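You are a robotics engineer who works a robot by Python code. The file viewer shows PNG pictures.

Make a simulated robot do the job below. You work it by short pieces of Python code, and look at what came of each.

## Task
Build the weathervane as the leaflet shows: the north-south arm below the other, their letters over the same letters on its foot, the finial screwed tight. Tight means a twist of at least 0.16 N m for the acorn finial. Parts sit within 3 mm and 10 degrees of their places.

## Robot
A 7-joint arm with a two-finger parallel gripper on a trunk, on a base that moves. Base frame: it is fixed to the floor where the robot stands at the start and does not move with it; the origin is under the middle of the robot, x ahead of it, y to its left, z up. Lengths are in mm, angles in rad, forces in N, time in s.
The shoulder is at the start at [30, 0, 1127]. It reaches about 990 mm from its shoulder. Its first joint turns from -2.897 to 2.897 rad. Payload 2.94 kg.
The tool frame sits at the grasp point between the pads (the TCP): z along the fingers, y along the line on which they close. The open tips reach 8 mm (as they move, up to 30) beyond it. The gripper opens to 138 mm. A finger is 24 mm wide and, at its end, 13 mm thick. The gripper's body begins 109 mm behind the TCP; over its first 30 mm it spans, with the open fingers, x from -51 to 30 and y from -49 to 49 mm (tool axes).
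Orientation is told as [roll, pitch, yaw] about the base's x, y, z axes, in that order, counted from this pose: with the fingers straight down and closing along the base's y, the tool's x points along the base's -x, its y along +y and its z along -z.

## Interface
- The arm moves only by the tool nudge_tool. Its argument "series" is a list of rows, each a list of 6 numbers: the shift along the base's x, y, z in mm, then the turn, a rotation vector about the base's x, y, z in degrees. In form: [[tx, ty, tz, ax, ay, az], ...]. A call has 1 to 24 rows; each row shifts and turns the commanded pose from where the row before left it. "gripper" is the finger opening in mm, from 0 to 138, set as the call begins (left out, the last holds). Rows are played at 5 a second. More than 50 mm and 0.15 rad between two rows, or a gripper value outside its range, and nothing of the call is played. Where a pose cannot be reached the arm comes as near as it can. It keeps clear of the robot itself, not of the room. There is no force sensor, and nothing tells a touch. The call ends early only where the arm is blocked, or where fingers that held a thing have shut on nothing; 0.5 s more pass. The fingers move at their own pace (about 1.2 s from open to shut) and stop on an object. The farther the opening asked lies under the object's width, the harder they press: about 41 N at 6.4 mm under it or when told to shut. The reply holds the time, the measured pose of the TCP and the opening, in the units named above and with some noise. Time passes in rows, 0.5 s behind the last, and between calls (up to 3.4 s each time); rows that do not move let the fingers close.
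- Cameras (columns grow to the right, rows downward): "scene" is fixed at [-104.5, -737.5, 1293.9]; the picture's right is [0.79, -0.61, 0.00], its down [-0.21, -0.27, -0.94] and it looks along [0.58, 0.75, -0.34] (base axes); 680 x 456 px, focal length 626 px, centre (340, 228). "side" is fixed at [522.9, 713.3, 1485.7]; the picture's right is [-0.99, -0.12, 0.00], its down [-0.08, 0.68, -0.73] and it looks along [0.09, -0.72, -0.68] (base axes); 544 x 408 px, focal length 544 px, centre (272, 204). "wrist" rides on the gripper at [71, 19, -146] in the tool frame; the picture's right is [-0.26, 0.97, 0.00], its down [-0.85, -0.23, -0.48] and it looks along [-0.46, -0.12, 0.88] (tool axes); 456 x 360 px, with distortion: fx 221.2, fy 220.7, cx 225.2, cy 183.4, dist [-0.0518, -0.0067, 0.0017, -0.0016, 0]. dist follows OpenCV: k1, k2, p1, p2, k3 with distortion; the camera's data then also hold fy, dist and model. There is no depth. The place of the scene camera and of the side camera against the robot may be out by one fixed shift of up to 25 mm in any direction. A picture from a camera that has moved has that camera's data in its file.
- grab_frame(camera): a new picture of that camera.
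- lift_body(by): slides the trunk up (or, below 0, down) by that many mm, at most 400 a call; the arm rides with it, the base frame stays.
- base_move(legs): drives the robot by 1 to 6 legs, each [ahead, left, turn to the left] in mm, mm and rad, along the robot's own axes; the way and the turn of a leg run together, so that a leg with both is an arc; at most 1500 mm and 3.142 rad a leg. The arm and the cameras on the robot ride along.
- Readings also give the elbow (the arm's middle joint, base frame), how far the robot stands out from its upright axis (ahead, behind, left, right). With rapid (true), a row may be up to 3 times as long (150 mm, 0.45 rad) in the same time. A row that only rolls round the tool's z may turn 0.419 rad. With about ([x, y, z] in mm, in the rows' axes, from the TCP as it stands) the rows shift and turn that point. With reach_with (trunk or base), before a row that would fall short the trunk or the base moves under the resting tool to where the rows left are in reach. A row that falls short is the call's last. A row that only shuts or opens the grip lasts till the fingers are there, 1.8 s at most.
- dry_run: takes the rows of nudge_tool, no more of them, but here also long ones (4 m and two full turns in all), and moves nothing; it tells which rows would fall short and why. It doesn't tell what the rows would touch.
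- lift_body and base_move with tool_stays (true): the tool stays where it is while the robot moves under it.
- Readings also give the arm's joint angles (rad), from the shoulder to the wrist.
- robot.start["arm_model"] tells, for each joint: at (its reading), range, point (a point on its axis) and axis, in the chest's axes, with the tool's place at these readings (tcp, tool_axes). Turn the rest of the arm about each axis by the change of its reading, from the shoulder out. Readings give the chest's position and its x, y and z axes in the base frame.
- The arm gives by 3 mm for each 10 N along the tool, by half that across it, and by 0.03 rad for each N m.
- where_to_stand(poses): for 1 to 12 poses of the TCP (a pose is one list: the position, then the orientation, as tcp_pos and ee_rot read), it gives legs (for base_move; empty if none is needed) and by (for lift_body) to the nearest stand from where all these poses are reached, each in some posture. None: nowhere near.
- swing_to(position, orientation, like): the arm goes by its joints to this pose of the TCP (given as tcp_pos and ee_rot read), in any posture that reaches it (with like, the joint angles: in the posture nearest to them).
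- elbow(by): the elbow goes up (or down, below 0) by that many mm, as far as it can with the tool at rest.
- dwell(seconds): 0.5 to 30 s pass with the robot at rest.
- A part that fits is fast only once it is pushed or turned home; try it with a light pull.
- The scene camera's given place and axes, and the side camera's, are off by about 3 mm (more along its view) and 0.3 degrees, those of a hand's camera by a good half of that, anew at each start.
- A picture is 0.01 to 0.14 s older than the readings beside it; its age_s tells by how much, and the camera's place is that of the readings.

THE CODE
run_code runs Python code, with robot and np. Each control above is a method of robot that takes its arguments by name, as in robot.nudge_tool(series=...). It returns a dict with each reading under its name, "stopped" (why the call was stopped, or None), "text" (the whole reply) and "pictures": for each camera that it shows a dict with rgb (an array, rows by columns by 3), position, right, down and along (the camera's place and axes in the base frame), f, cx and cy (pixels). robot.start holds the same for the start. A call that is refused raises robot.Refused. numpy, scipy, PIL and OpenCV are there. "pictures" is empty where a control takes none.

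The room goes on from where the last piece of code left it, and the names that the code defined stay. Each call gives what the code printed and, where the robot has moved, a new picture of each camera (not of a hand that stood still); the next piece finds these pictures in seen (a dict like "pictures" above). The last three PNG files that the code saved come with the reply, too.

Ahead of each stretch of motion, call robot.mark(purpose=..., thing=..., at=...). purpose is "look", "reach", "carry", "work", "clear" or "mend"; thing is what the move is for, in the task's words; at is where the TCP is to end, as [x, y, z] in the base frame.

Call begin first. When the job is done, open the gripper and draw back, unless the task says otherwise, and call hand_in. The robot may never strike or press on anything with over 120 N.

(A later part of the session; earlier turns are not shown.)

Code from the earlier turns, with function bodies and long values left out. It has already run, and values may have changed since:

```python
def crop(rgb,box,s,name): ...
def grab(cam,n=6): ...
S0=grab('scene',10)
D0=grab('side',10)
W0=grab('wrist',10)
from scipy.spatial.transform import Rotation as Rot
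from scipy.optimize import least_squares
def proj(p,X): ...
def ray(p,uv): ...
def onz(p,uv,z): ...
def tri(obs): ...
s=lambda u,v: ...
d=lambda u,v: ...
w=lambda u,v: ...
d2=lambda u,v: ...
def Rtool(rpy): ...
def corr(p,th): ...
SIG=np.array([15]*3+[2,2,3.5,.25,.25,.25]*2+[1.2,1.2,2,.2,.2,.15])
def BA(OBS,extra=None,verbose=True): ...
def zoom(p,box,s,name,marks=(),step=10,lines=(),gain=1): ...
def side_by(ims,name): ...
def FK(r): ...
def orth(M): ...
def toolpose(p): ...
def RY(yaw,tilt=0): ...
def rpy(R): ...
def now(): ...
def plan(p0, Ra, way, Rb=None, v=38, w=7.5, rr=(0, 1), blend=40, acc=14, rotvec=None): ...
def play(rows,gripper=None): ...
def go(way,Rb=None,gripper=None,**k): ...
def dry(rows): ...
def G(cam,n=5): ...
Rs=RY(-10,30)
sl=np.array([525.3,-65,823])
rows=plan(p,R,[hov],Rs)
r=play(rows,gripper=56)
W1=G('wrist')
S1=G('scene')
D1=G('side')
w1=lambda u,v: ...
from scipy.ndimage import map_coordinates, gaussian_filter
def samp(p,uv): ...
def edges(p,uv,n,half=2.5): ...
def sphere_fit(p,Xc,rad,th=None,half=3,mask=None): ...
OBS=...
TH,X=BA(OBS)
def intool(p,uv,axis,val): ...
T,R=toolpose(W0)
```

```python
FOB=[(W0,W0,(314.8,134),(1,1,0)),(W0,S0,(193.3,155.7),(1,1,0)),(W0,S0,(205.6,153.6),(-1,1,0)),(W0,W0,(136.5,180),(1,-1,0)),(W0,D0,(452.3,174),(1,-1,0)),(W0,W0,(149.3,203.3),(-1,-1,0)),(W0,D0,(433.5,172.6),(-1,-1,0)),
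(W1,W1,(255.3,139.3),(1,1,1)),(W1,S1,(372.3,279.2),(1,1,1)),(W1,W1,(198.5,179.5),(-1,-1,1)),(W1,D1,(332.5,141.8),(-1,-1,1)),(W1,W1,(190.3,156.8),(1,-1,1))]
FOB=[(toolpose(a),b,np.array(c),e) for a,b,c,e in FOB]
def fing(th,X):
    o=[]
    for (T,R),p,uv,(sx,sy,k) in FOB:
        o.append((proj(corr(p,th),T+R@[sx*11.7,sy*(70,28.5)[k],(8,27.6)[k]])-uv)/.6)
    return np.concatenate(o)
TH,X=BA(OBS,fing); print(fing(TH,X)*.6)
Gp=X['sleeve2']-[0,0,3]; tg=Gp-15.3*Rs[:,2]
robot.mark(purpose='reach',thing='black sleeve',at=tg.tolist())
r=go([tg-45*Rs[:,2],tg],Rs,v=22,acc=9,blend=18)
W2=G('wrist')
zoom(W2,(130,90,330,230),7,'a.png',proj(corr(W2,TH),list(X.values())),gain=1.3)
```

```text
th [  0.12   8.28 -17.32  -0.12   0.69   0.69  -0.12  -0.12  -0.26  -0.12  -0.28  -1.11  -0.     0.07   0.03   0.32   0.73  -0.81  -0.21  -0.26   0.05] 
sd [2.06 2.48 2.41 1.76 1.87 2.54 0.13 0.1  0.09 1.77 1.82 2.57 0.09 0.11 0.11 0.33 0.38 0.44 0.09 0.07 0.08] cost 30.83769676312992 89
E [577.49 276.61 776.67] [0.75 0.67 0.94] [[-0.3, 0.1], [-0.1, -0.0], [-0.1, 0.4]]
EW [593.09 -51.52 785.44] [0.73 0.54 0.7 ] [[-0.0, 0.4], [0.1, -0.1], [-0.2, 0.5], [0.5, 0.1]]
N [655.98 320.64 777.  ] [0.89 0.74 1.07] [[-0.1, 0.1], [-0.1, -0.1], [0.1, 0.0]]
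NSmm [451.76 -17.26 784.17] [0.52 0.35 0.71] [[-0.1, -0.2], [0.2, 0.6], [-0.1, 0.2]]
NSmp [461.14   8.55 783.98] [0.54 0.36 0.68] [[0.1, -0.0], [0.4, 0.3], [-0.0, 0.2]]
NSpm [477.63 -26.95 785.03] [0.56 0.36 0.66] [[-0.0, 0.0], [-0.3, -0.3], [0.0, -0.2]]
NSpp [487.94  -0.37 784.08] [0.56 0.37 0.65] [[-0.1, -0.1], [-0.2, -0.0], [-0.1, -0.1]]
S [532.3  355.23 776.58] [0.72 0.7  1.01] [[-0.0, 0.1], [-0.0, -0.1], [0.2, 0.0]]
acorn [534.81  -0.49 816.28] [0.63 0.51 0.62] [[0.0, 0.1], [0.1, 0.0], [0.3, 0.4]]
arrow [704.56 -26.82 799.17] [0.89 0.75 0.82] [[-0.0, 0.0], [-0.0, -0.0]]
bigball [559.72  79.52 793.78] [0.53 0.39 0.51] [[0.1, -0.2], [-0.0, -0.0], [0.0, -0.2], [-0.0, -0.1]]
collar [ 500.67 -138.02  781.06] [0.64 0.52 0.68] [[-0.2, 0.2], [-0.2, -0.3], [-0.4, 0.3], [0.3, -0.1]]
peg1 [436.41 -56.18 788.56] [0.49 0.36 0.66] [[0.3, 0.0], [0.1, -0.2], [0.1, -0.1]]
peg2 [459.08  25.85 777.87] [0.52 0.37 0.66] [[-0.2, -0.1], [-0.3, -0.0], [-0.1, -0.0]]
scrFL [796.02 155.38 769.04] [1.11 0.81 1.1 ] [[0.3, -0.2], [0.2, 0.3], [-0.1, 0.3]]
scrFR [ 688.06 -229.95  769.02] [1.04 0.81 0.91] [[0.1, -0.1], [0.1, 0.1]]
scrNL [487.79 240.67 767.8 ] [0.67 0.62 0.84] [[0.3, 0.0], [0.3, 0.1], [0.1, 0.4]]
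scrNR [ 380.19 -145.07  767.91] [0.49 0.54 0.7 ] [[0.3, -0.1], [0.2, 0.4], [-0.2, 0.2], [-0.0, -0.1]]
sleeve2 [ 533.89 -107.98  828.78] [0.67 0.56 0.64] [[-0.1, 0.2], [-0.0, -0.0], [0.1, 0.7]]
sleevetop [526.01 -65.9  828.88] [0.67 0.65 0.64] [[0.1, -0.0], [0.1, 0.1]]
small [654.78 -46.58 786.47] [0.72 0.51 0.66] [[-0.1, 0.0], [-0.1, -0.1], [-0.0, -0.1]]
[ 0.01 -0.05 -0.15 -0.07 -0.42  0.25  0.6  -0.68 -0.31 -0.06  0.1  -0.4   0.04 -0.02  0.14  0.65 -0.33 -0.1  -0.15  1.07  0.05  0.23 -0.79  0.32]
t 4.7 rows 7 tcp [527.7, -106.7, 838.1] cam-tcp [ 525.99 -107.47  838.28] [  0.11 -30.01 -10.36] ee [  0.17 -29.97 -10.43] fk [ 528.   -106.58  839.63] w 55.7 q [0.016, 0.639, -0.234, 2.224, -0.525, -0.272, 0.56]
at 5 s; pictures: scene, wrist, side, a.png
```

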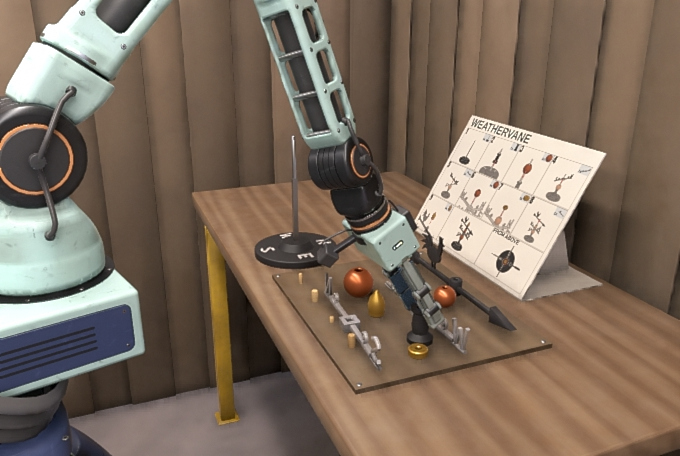

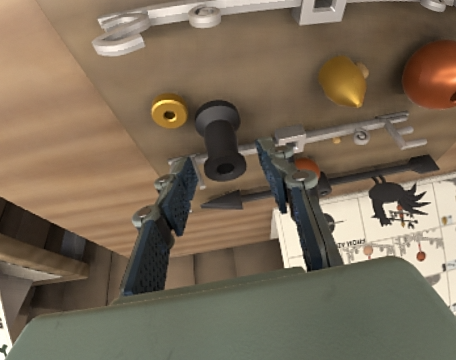

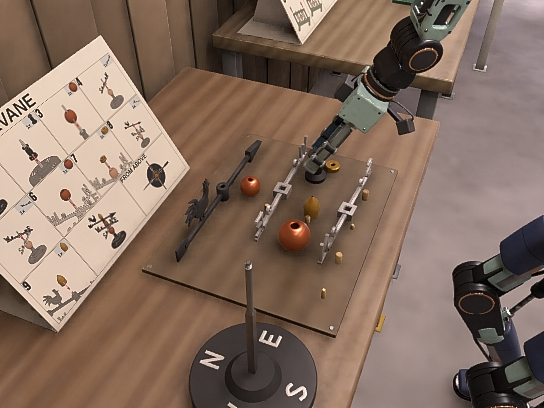

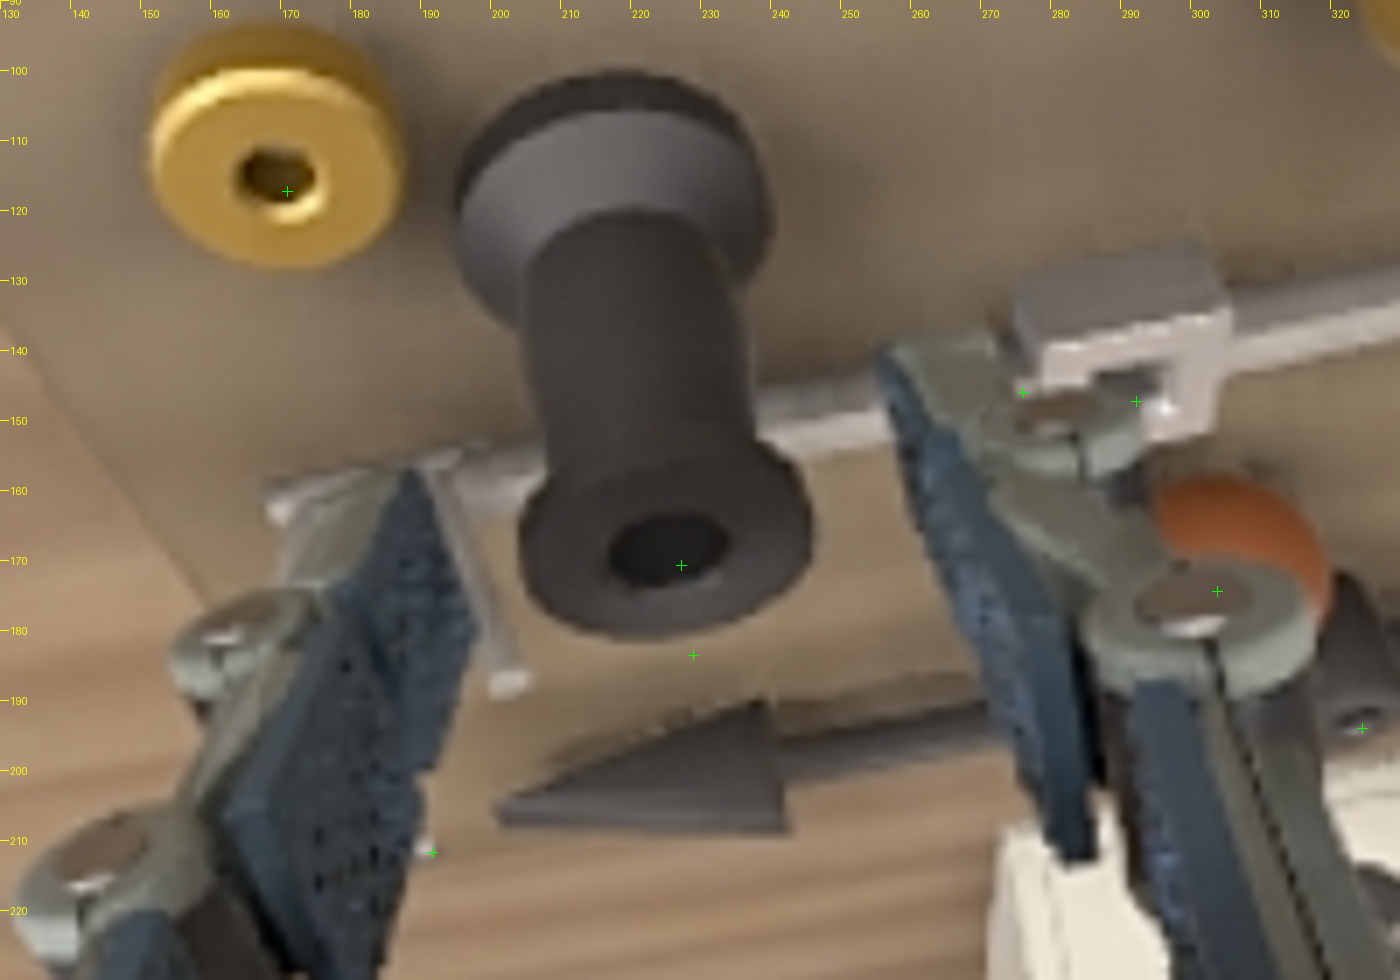

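```python
ROD=tri([(corr(S0,TH),(293.2,135.7)),(corr(D0,TH),(248.3,262.3))])[0]; print(ROD, tri([(corr(S0,TH),(295.9,240.2)),(corr(D0,TH),(252.9,370.5))])[0])
Z=[[0]*6]
r=play(Z,gripper=26)
W3=G('wrist')
if 29<r['width']<37:
    p,R=now(); Rr=RY(15,30); tg=ROD+[0,0,57+34]-15.3*Rr[:,2]
    robot.mark(purpose='carry',thing='black sleeve',at=(tg-[0,0,34+228]).tolist())
    r=go([p+[0,0,130],[tg[0]-15,tg[1]-170,tg[2]+3],tg],Rr,rr=(.15,.95),blend=[65,90])
    W4=G('wrist');S4=G('scene');D4=G('side')
    side_by([zoom(W3,(165,60,285,220),6,None,gain=1.4),zoom(W4,(165,60,285,220),6,None,gain=1.4)],'a.png')
    side_by([zoom(S4,(260,60,320,160),10,None,gain=1.4),zoom(D4,(210,170,300,295),8,None,gain=1.4)],'b.png')
```

```text
[ 594.1   339.   1018.64] [594.52 337.7  789.79]
t 5.5 rows 1 tcp [527.7, -106.8, 838.1] cam-tcp [ 525.98 -107.6   838.28] [  0.1  -30.01 -10.36] ee [  0.17 -29.97 -10.43] fk [ 528.14 -105.58  839.69] w 32.9 q [0.014, 0.639, -0.234, 2.224, -0.525, -0.272, 0.56]
t 9.6 rows 19 tcp [587.6, 338.8, 1122.4] cam-tcp [ 586.78  338.83 1123.28] [  0.2  -30.11  14.92] ee [  0.23 -30.31  14.95] fk [ 588.93  338.71 1124.51] w 32.9 q [-0.131, 0.508, 0.698, 1.478, -0.712, 0.864, 0.791]
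at 10 s; pictures: scene, wrist, side, a.png, b.png
```

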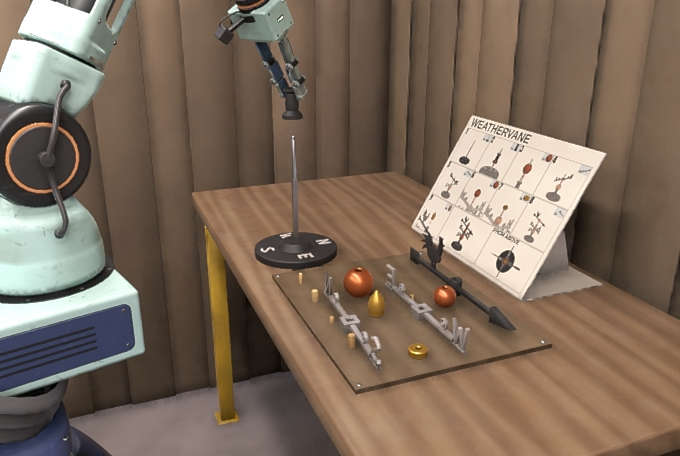

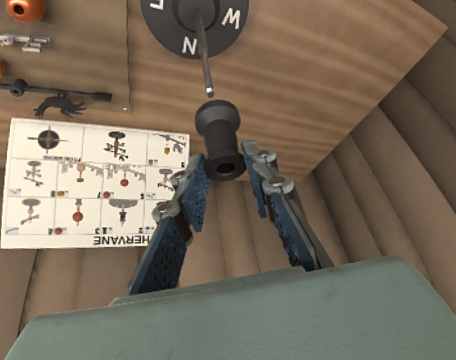

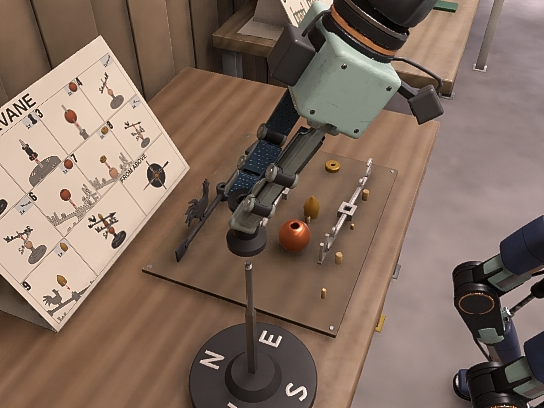

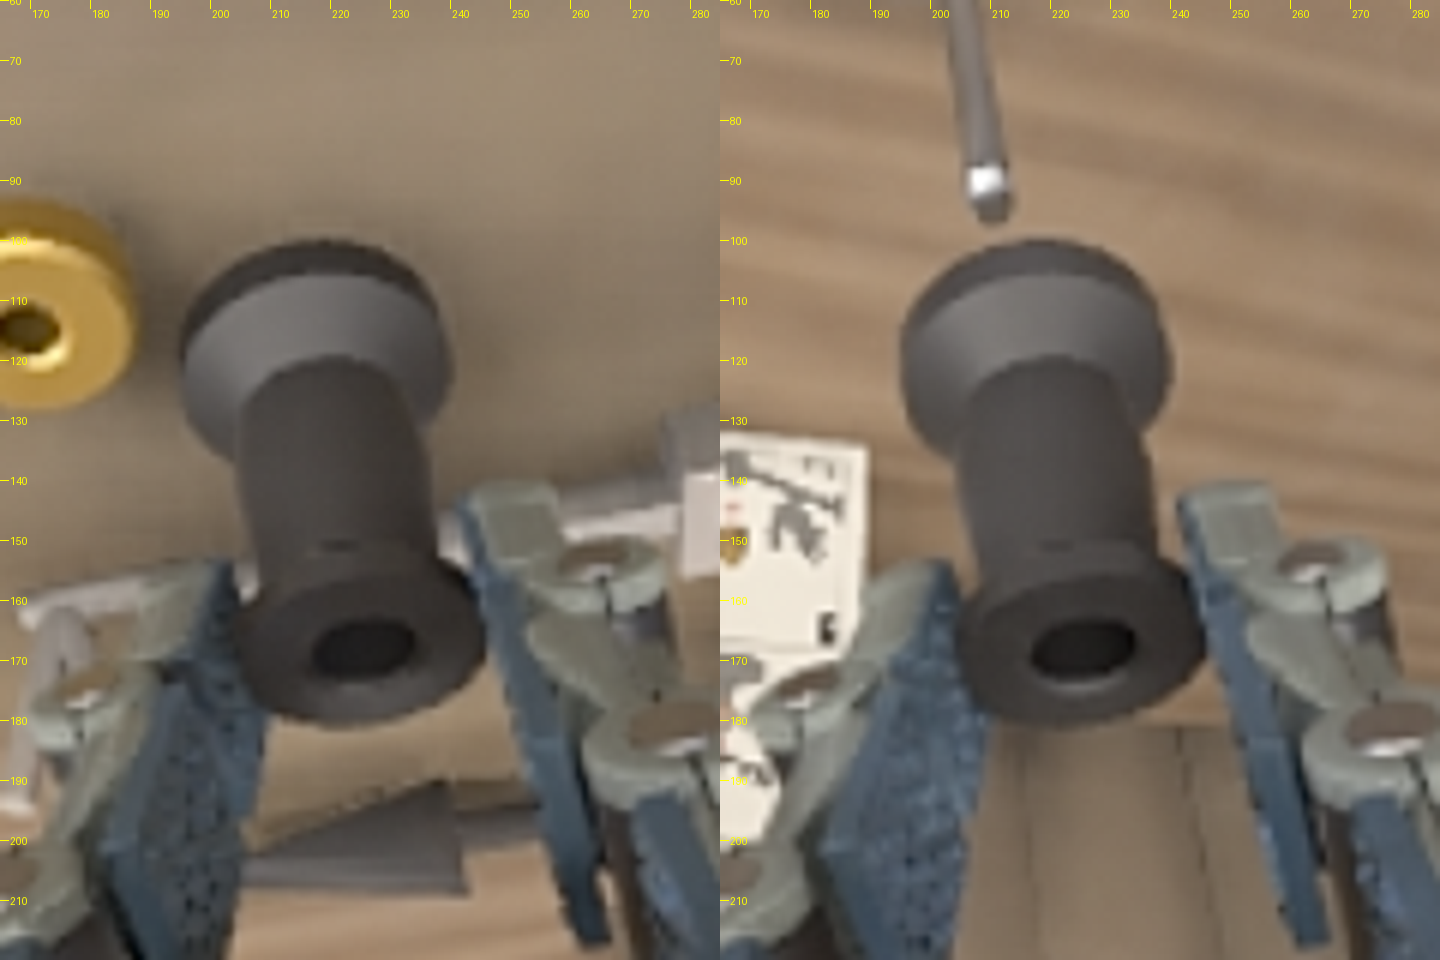

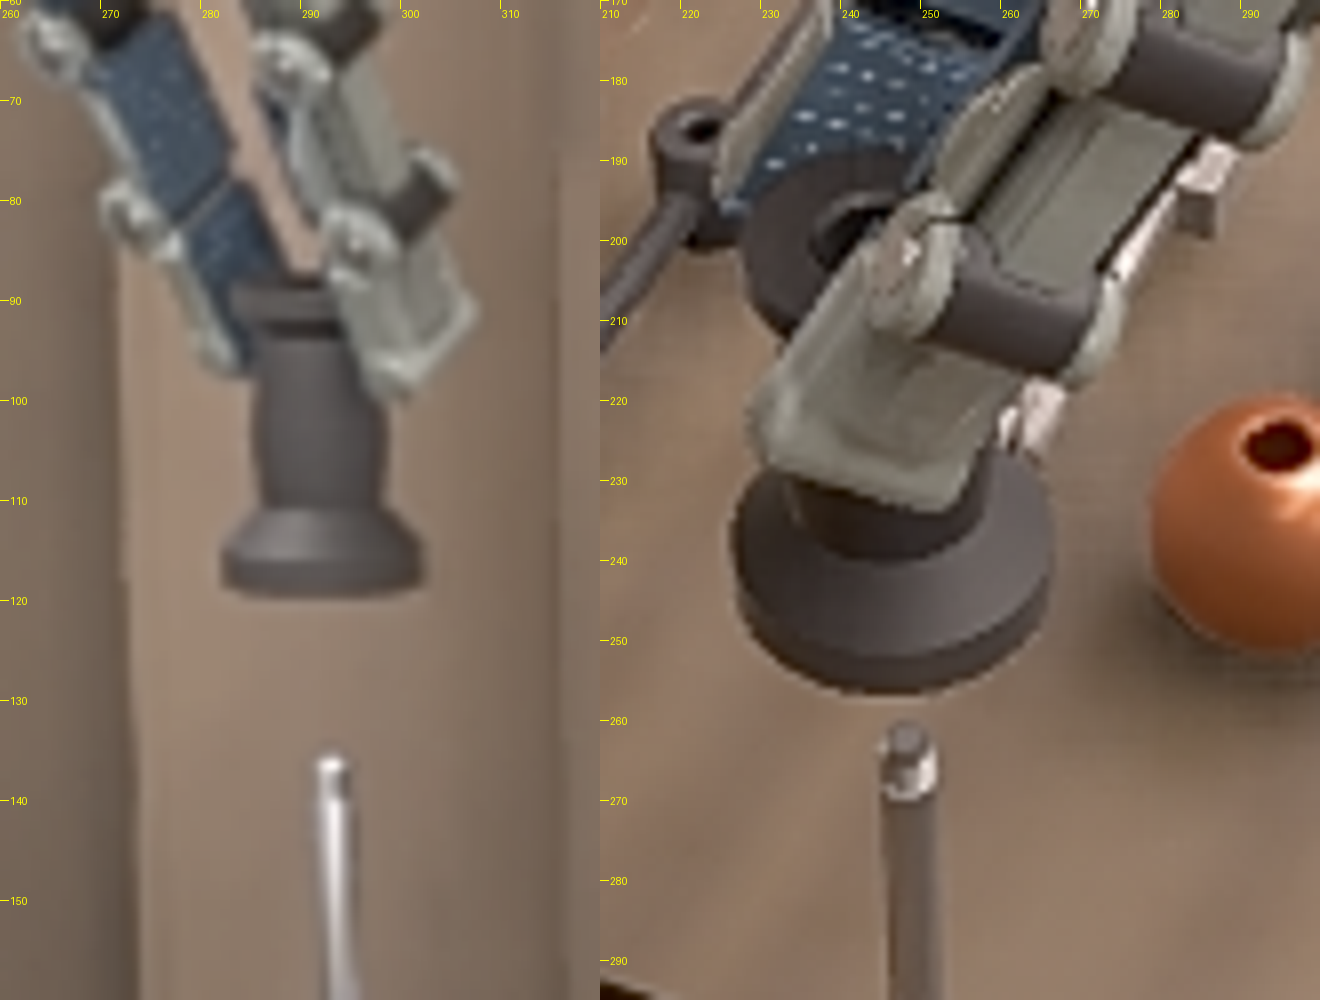

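```python
def circ(q,c,ax,rad,z,a0,a1,n=None):
    # angle 0 = the side facing the camera
    ax=np.array(ax,float)/np.linalg.norm(ax); cc=np.array(c)+ax*z; e1=q['position']-cc; e1-=ax*(e1@ax); e1/=np.linalg.norm(e1); e2=np.cross(ax,e1)
    a=np.radians(np.linspace(a0,a1,n or max(5,int(abs(a1-a0)/6))))
    return cc+rad*(np.outer(np.cos(a),e1)+np.outer(np.sin(a),e2))
def cfit(model,v0,sig,half=(3,2,1.5)):
    # model(v) -> list of (camera, 3D polyline)
    v=np.array(v0,float); v0=v.copy()
    for h in half:
        E=[]
        for q,P in model(v):
            uv=proj(q,P); t=np.gradient(uv,axis=0); n=np.c_[-t[:,1],t[:,0]]; n/=np.linalg.norm(n,axis=1,keepdims=True)
            e,g,ok=edges(q,uv,n,h); E.append((e,n,ok&(g>5)))
        def res(v): return np.concatenate([(((proj(q,P)-e)*n).sum(1))[ok]/.4 for (q,P),(e,n,ok) in zip(model(v),E)])
        def res2(v):
            x=res(v); return np.r_[np.sign(x)*np.sqrt(np.log1p(x*x)),(v-v0)/np.array(sig)]
        v=least_squares(res2,v).x
    return v,np.median(np.abs(res(v)))*.4
UP=np.array([0,0,1.])
w4,s4,d4=[corr(p,TH) for p in(W4,S4,D4)]
def m(v,cams=(0,1,2)):
    c=v[:3]; ax=[v[3],v[4],1]; o=[]
    if 0 in cams: o+=[(w4,circ(w4,c,ax,v[5],0,-80,80)),(w4,circ(w4,c,ax,v[6],v[7],115,245))]
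    if 1 in cams: o+=[(d4,circ(d4,c,ax,v[5],0,-85,85)),(d4,circ(d4,c,ax,v[6],v[7],-110,-50))]
    if 2 in cams:
        o+=[(s4,circ(s4,c,ax,v[5],0,-60,60))]+[(s4,np.array([circ(s4,c,ax,v[5],z,a,a,1)[0] for z in np.linspace(1.5,4.5,5)])) for a in(-89,89)]
    return o
v,e=cfit(m,[594.5,339,1053,0,0,21,17,60],[5,5,5,.05,.05,1,1,2]); print(v,np.degrees(v[3:5]),e)
print('rod',tri([(w4,(210.5,94.9)),(s4,(293.2,135.7)),(d4,(248.3,262.4))]))
rodline=[ROD+[0,0,z] for z in np.linspace(-229,100,30)]
zoom(W4,(130,0,290,190),6,'a.png',proj(w4,list(X.values())+[ROD]),lines=[proj(q,P) for q,P in m(v) if q is w4]+[proj(w4,rodline)],gain=1.3)
zoom(W4,(0,110,200,255),7,None).rotate(180).save('b.png')
zoom(W4,(0,0,140,120),8,'c.png',proj(w4,list(X.values())))
```

```text
[ 593.8   340.56 1053.19    0.01    0.01   21.23   16.75   59.62] [0.55 0.3 ] 0.298653883556532
rod (array([ 593.5 ,  338.23, 1018.03]), [array([0.43, 1.09]), array([-0.16,  0.44]), array([ 0.48, -0.43])])
at 10 s; pictures: a.png, b.png, c.png
```

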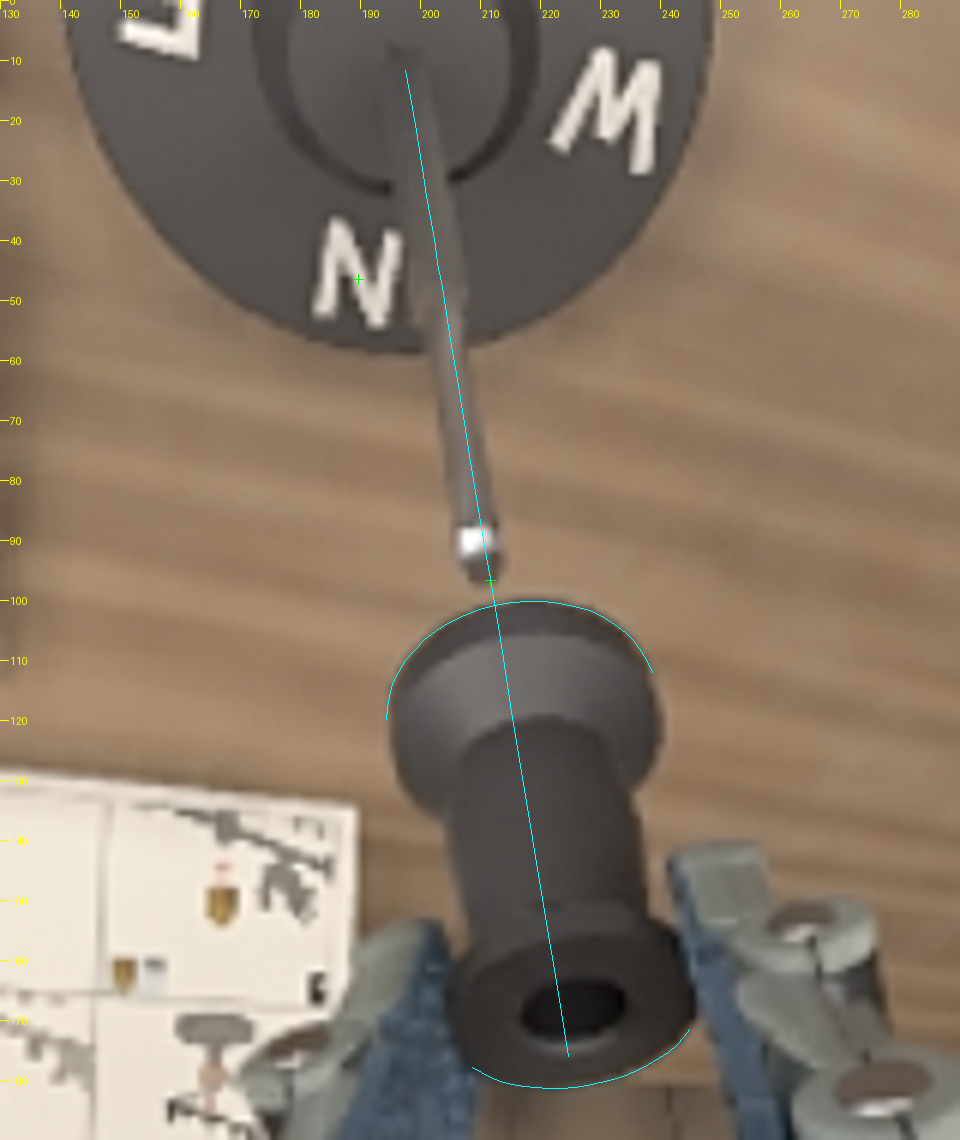

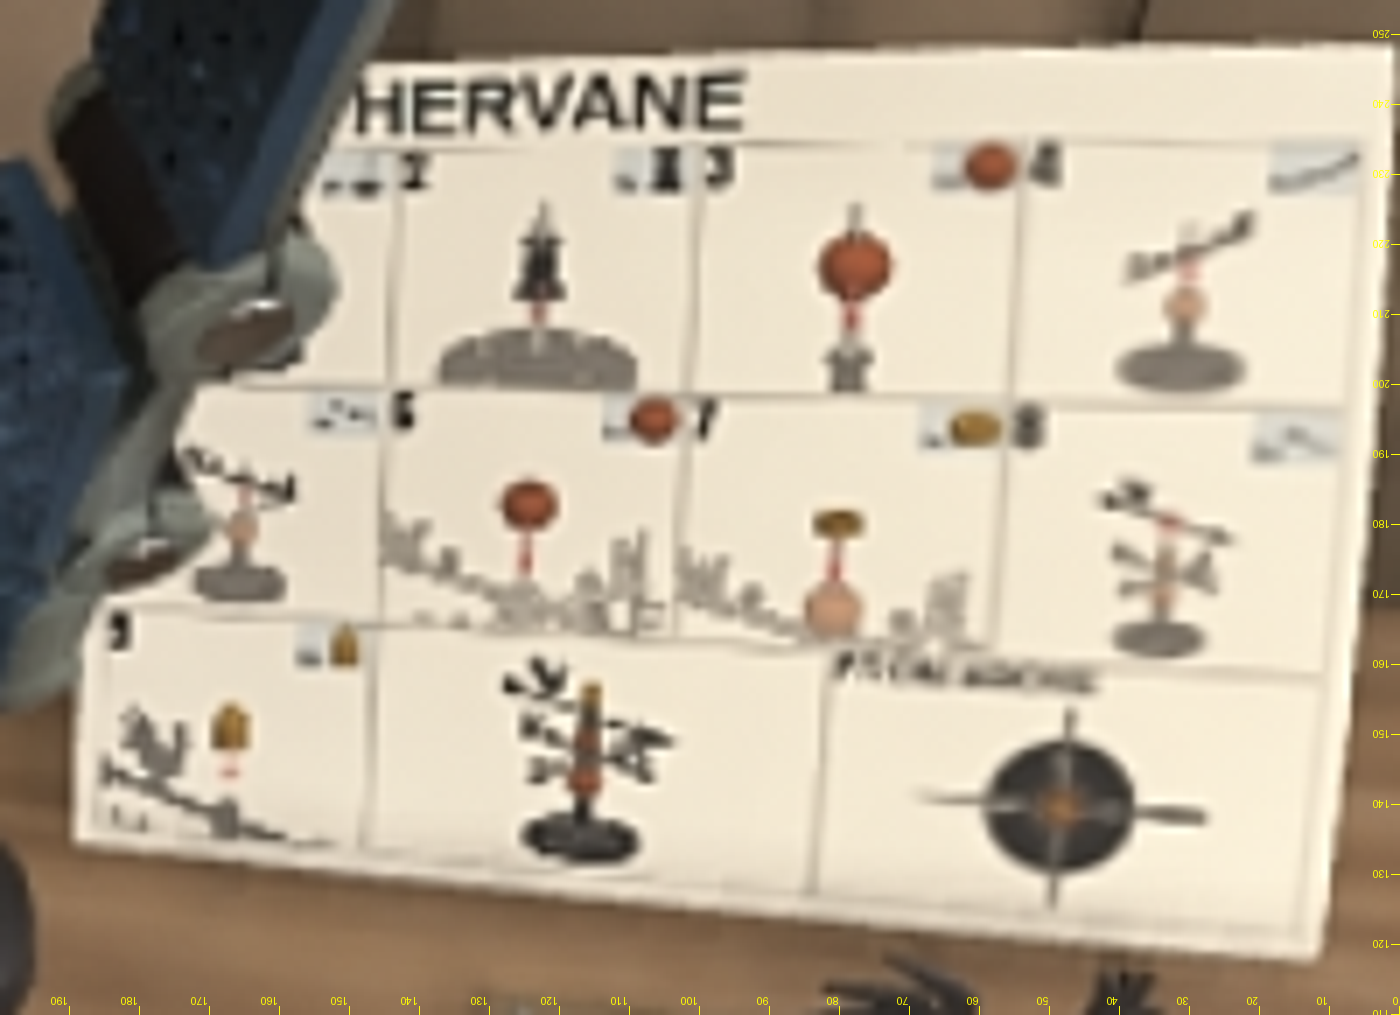

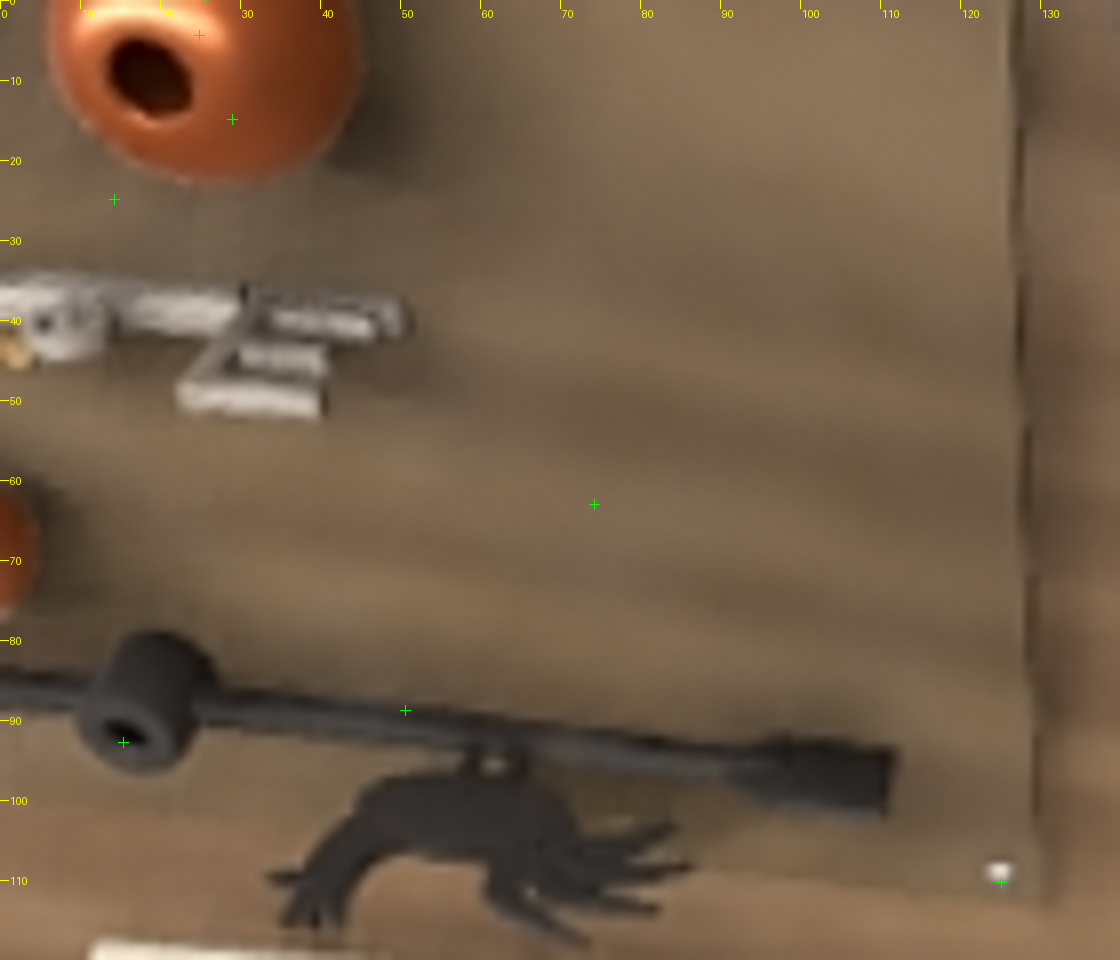

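```python
OBS+=[('rodtop',W4,np.array([210.5,94.9]),.3),('rodtop',S0,np.array([293.2,135.7]),.25),('rodtop',D0,np.array([248.3,262.4]),.25),
('rodbot',W4,np.array([196.7,10.8]),.6),('rodbot',S0,np.array([295.9,240.2]),.4),('rodbot',D0,np.array([253.1,370.6]),.3),
('N',W4,np.array([189.5,45.6]),.5),('scrFL',W4,np.array([124.9,108.9]),.4),('arrow',W4,np.array([15.8,92.2]),.4),
('collar',W2,np.array([169.7,116.0]),.3),('sleeve2',W2,np.array([225.5,168.9]),.3),('arrow',W2,np.array([324,192.8]),.4),('scrFR',W2,np.array([190.5,211.2]),.6),('EW',W2,np.array([291.7,146.4]),.6)]
def corr(p,th):
    q=dict(p); n=p['name']; C=np.c_[p['right'],p['down'],p['along']]
    o={'scene':3,'side':9,'wrist':15}[n]
    q['position']=p['position']+C@th[o:o+3]+(th[:3] if n!='wrist' else 0)
    C=orth(C)@Rot.from_rotvec(np.radians(th[o+3:o+6])).as_matrix()
    if 'dp' in p:
        T=toolpose(p)[0]; Rd=Rot.from_rotvec(p['dp'][3:],degrees=True).as_matrix(); q['position']=T+p['dp'][:3]+Rd@(q['position']-T); C=Rd@C
    q['right'],q['down'],q['along']=C.T
    return q
def BA2(OBS,Ws,verbose=True):
    names=sorted(set(o[0] for o in OBS)); nw=6*len(Ws)
    X0=np.array([tri([(corr(o[1],TH),o[2]) for o in OBS if o[0]==n])[0] for n in names])
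    def f(v):
        th=v[:21]; X=dict(zip(names,v[21+nw:].reshape(-1,3))); cache={}
        r=[th/SIG]
        for i,p in enumerate(Ws): p['dp']=v[21+6*i:27+6*i]; r.append(p['dp']/[.6,.6,.6,.12,.12,.12])
        def C(p):
            if id(p) not in cache: cache[id(p)]=corr(p,th)
            return cache[id(p)]
        for k,p,uv,sg in OBS: r.append((proj(C(p),X[k])-uv)/sg)
        for (T,R),p,uv,(sx,sy,k) in FOB:
            dp=Ws[k]['dp']; r.append((proj(C(p),T+dp[:3]+Rot.from_rotvec(dp[3:],degrees=True).as_matrix()@R@[sx*11.7,sy*(70,28.5)[k],(8,27.6)[k]])-uv)/.6)
        r.append((X['rodtop']-X['rodbot'])[:2]/.15); zs=np.array([X[k][2] for k in X if k[:3]=='scr']); r.append((zs-zs.mean())/.2)
        return np.concatenate(r)
    o=least_squares(f,np.r_[TH,np.zeros(nw),X0.ravel()],loss='soft_l1',f_scale=2); f(o.x)
    th=o.x[:21]; X=dict(zip(names,o.x[21+nw:].reshape(-1,3)))
    print('th',th,'cost',o.cost,len(o.fun)-len(o.x))
    for p in Ws: print(p['dp'])
    if verbose:
        for i,n in enumerate(names): print(n,X[n],[np.round(proj(corr(p,th),X[n])-uv,1).tolist() for k,p,uv,sg in OBS if k==n])
    return th,X
TH,X=BA2(OBS,[W0,W1,W2,W4]); ROD=X['rodtop']
w4,s4,d4=[corr(p,TH) for p in(W4,S4,D4)]
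for cams in((0,1,2),(0,1),(1,2),(0,2)):
    v,e=cfit(lambda v:m(v,cams),[594.5,339,1053,0,0,21,17,60],[5,5,5,.01,.01,1,1,2]); print(cams,v,np.degrees(v[3:5]),e, v[:3]-ROD)
```

```text
th [  0.47   6.72 -16.69   0.19   0.56   2.04  -0.19  -0.22  -0.14   0.41  -0.38  -0.91  -0.14   0.1   -0.08   0.16   1.09  -0.54  -0.1   -0.22   0.04] cost 37.05732113237117 117
[-0.18 -0.25  0.04 -0.04  0.07 -0.04]
[-0.55 -0.12 -0.71 -0.03  0.03  0.02]
[ 0.4   0.45  0.25  0.03 -0.01  0.  ]
[ 0.31 -0.07  0.37 -0.01 -0.06 -0.06]
E [576.42 276.25 776.08] [[-0.3, 0.1], [-0.1, -0.0], [-0.1, 0.3]]
EW [592.35 -51.51 784.62] [[-0.1, 0.3], [0.1, -0.1], [-0.1, 0.6], [0.5, 0.1], [-0.2, -0.3]]
N [654.87 320.3  776.24] [[-0.1, 0.1], [-0.0, -0.0], [0.1, -0.0], [-0.0, 0.0]]
NSmm [451.03 -17.47 783.62] [[-0.1, -0.2], [0.2, 0.6], [-0.1, 0.2]]
NSmp [460.39   8.32 783.42] [[0.1, -0.0], [0.4, 0.3], [-0.0, 0.1]]
NSpm [476.91 -27.12 784.39] [[-0.0, 0.0], [-0.3, -0.3], [0.0, -0.2]]
NSpp [487.18  -0.55 783.44] [[-0.1, -0.1], [-0.3, -0.0], [-0.1, -0.1]]
S [531.17 354.81 776.2 ] [[-0.0, 0.0], [-0.0, -0.1], [0.1, -0.1]]
acorn [534.07  -0.67 815.52] [[-0.0, 0.1], [0.1, 0.0], [0.2, 0.4]]
arrow [703.96 -26.59 797.8 ] [[-0.0, -0.0], [-0.1, 0.2], [-0.2, -0.3], [-0.0, 0.2]]
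bigball [558.81  79.34 793.06] [[0.1, -0.2], [-0.0, 0.0], [0.0, -0.2], [-0.0, -0.0]]
collar [ 500.06 -138.12  780.31] [[-0.2, 0.2], [-0.2, -0.4], [-0.3, 0.4], [0.2, -0.2], [0.0, -0.0]]
peg1 [435.77 -56.38 788.  ] [[0.3, 0.0], [0.1, -0.2], [0.1, -0.1]]
peg2 [458.28  25.61 777.32] [[-0.2, -0.1], [-0.3, -0.0], [-0.1, -0.1]]
rodbot [593.22 337.76 789.37] [[0.2, 0.1], [-0.2, -0.2], [-0.1, 0.1]]
rodtop [ 593.23  337.8  1017.57] [[-0.0, 0.1], [-0.1, 0.3], [0.1, -0.1]]
scrFL [794.84 155.16 767.55] [[0.3, -0.1], [0.4, 0.4], [-0.1, 0.2], [0.1, 0.4]]
scrFR [ 687.32 -229.98  767.56] [[0.1, 0.0], [0.1, 0.1], [0.4, -0.3]]
scrNL [486.74 240.34 767.52] [[0.3, -0.1], [0.3, 0.1], [0.1, 0.3]]
scrNR [ 379.62 -145.25  767.51] [[0.3, -0.2], [0.2, 0.3], [-0.1, 0.3], [-0.1, -0.1]]
sleeve2 [ 533.11 -108.34  827.71] [[-0.1, 0.4], [0.1, -0.0], [-0.2, 0.5], [0.1, 0.1]]
sleevetop [525.36 -66.07 828.07] [[0.0, -0.0], [0.0, 0.0]]
small [653.93 -46.7  785.38] [[-0.1, 0.0], [-0.1, -0.2], [0.0, -0.1]]
(0, 1, 2) [ 593.66  340.52 1053.27    0.      0.     20.8    16.91   60.24] [0.11 0.06] 0.11500028582541072 [ 0.43  2.72 35.7 ]
(0, 1) [ 593.66  340.56 1053.01    0.     -0.     20.68   16.98   60.48] [ 0.03 -0.08] 0.11177957280368617 [ 0.43  2.75 35.44]
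(1, 2) [ 593.62  340.62 1053.26    0.      0.01   20.73   16.69   59.8 ] [0.   0.39] 0.10829843405814588 [ 0.39  2.82 35.69]
(0, 2) [ 593.66  340.47 1053.49    0.     -0.     20.82   17.19   59.93] [ 0.02 -0.25] 0.10743571215410548 [ 0.43  2.66 35.93]
at 10 s; pictures: none, as the robot has not moved
```

```python
def rel(way,gripper=None,dR=None,**k):
    return play(plan([0,0,0],np.eye(3),way,dR,**k),gripper)
r=rel([[-.4,-2.7,-22],[-.4,-2.7,-117]],v=20,acc=8,blend=8)
def look(): 
    P=[G('wrist'),G('scene'),G('side')]; return [corr(p,TH) for p in P]
def rodfit(w,z0,z1,rad=4):
    # sideways offset of the rod as a camera sees it
    e1=ROD-w['position']; e1[2]=0; e1/=np.linalg.norm(e1); e2=np.cross(UP,e1)
    mm=lambda v:[(w,np.array([[ROD[0],ROD[1],z]+e2*(v[0]+sg*v[1]) for z in np.linspace(z0,z1,15)])) for sg in(-1,1)]
    v,e=cfit(mm,[0,rad],[3,.5],half=(2,1.5,1.2)); return v,e2,e
w4,s4,d4=look()
for cams in((0,1,2),(1,2)):
    v,e=cfit(lambda v:m(v,cams),[593.2,337.8,936,0,0,20.8,16.9,60.1],[5,5,5,.01,.01,.2,.2,.3]); print(cams,v,np.degrees(v[3:5]),e, v[:3]-ROD)
rodline=[ROD+[0,0,z] for z in np.linspace(-228,0,30)]
side_by([zoom(w4,(150,0,290,210),5,None,lines=[proj(q,P) for q,P in m(v) if q is w4]+[proj(w4,rodline)],gain=1.4),zoom(d4,(215,235,295,380),7,None,lines=[proj(q,P) for q,P in m(v) if q is d4]+[proj(d4,rodline)],gain=1.4)],'a.png')
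```

```text
t 11.8 rows 9 tcp [586.7, 335.7, 1006.1] cam-tcp [ 586.61  336.16 1005.74] [  0.13 -30.25  14.99] ee [  0.23 -30.31  14.95] fk [ 587.63  336.32 1006.76] w 32.9 q [-0.206, 0.609, 0.565, 1.651, -0.908, 0.62, 1.016]
(0, 1, 2) [592.84 337.91 935.79  -0.     0.    20.74  16.85  60.08] [-0.07  0.09] 0.12324574977287502 [ -0.4    0.11 -81.78]
(1, 2) [592.65 337.93 935.63  -0.     0.01  20.73  16.87  59.99] [-0.1   0.57] 0.10497733196825632 [ -0.58   0.13 -81.93]
at 12 s; pictures: scene, wrist, side, a.png
```

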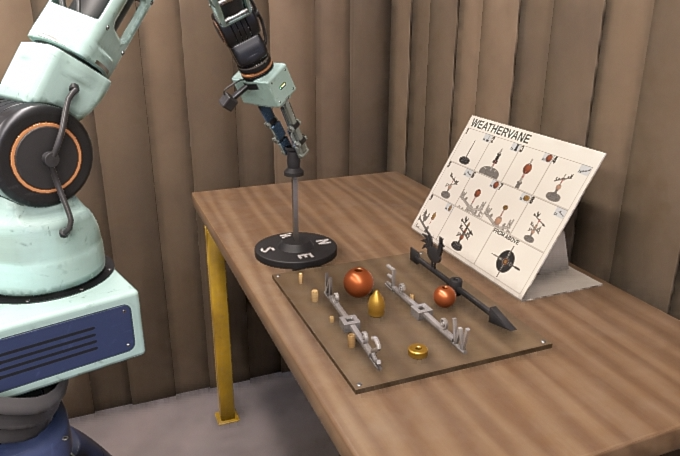

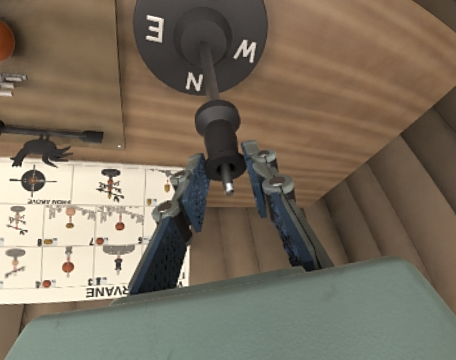

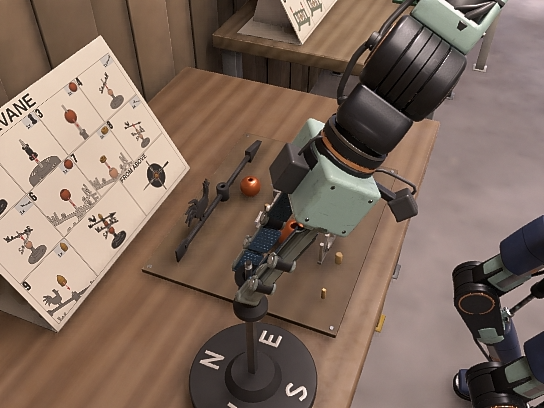

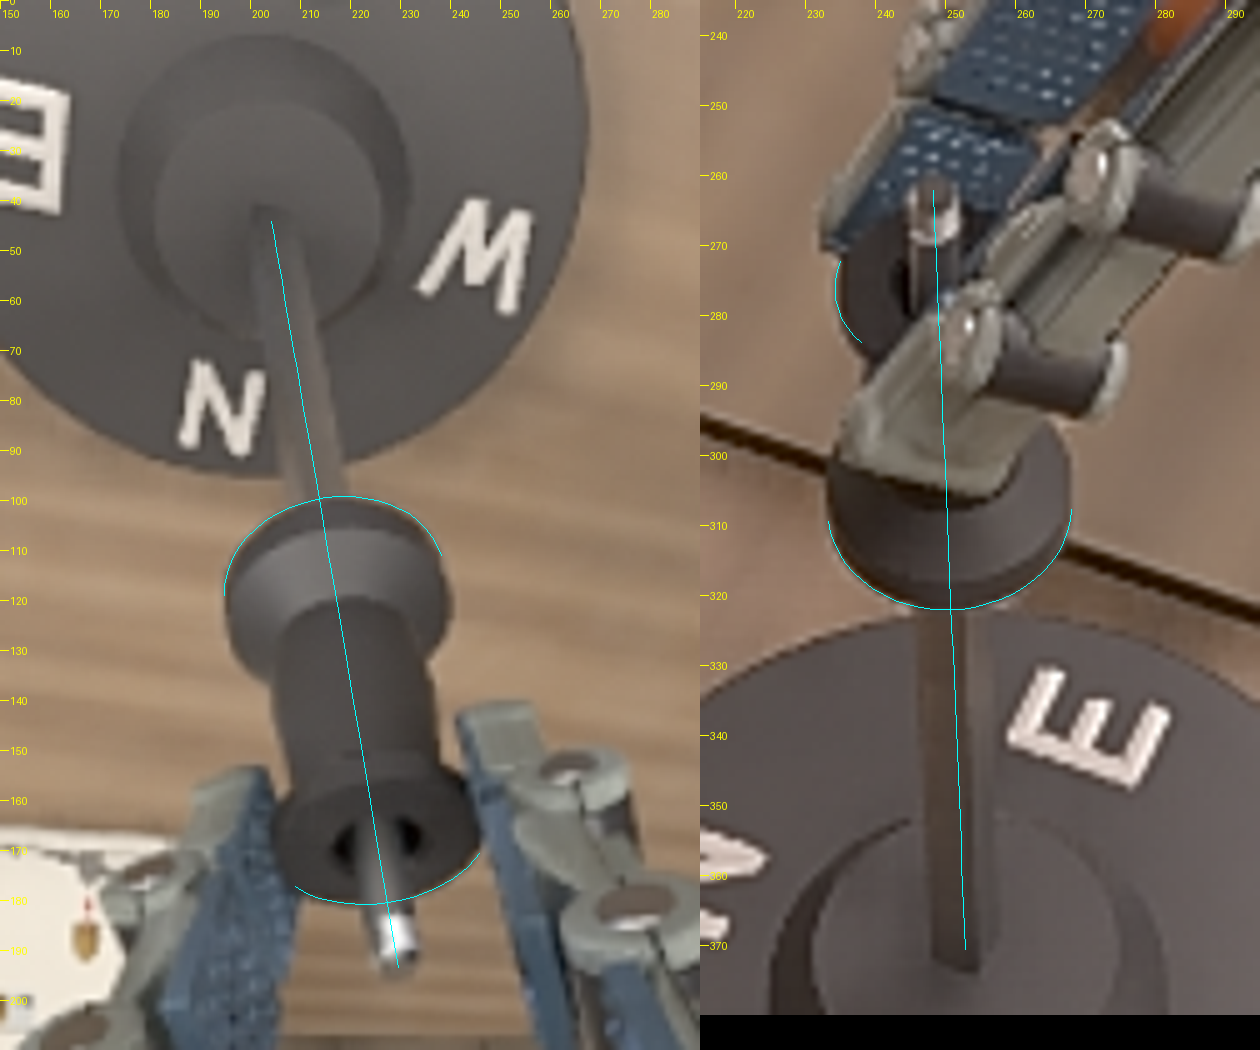

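```python
T,R=now()
for uv in((268,163),(272,183)):
    o=R.T@(d4['position']-T); dd=R.T@ray(d4,uv); print([o+dd*(y-o[1])/dd[1] for y in(-25,0,25)])
r=rel([[.4,0,-17]],v=10,acc=8)
w4,s4,d4=look()
v,e=cfit(lambda v:m(v,(0,1,2)),[593.2,337.8,919,0,0,20.8,16.9,60.1],[5,5,5,.01,.01,.2,.2,.3]); print(v,np.degrees(v[3:5]),e, v[:3]-ROD)
if abs(v[2]-918.7)<1 and e<.25:
    r=rel([[0,0,790.3-v[2]]],v=18,acc=7)
    w4,s4,d4=look()
    v,e=cfit(lambda v:m(v,(0,1,2)),[593.2,337.8,790.3,0,0,20.8,16.9,60.1],[5,5,5,.01,.01,.2,.2,.3]); print(v,np.degrees(v[3:5]),e, v[:3]-ROD)
side_by([zoom(s4,(245,170,345,275),7,None,lines=[proj(s4,rodline)],gain=1.6),zoom(d4,(190,255,320,408),6,None,lines=[proj(d4,rodline)],gain=1.6)],'a.png')
```

```text
[array([ -48.17,  -25.  , -119.63]), array([ -61.37,    0.  , -135.44]), array([ -74.58,   25.  , -151.25])]
[array([-31.35, -25.  , -98.78]), array([ -45.57,    0.  , -115.85]), array([ -59.79,   25.  , -132.91])]
t 12.7 rows 3 tcp [588.3, 335.4, 991.0] cam-tcp [586.92 336.87 989.12] [  0.13 -30.12  14.97] ee [  0.23 -30.31  14.95] fk [588.24 336.33 990.76] w 32.9 q [-0.225, 0.628, 0.536, 1.663, -0.937, 0.588, 1.051]
[593.16 338.34 919.14  -0.     0.    20.65  16.93  60.11] [-0.1   0.05] 0.1539695382642502 [ -0.08   0.54 -98.43]
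t 15.2 rows 10 tcp [588.0, 335.9, 861.5] cam-tcp [587.71 335.67 861.43] [  0.21 -30.13  14.93] ee [  0.23 -30.31  14.95] fk [588.31 336.2  861.83] w 32.9 q [-0.414, 0.817, 0.271, 1.695, -1.237, 0.356, 1.415]
[593.83 337.3  791.09  -0.     0.    20.74  16.93  60.29] [-0.05  0.17] 0.2979658633275815 [   0.6    -0.5  -226.48]
at 15 s; pictures: scene, wrist, side, a.png
```

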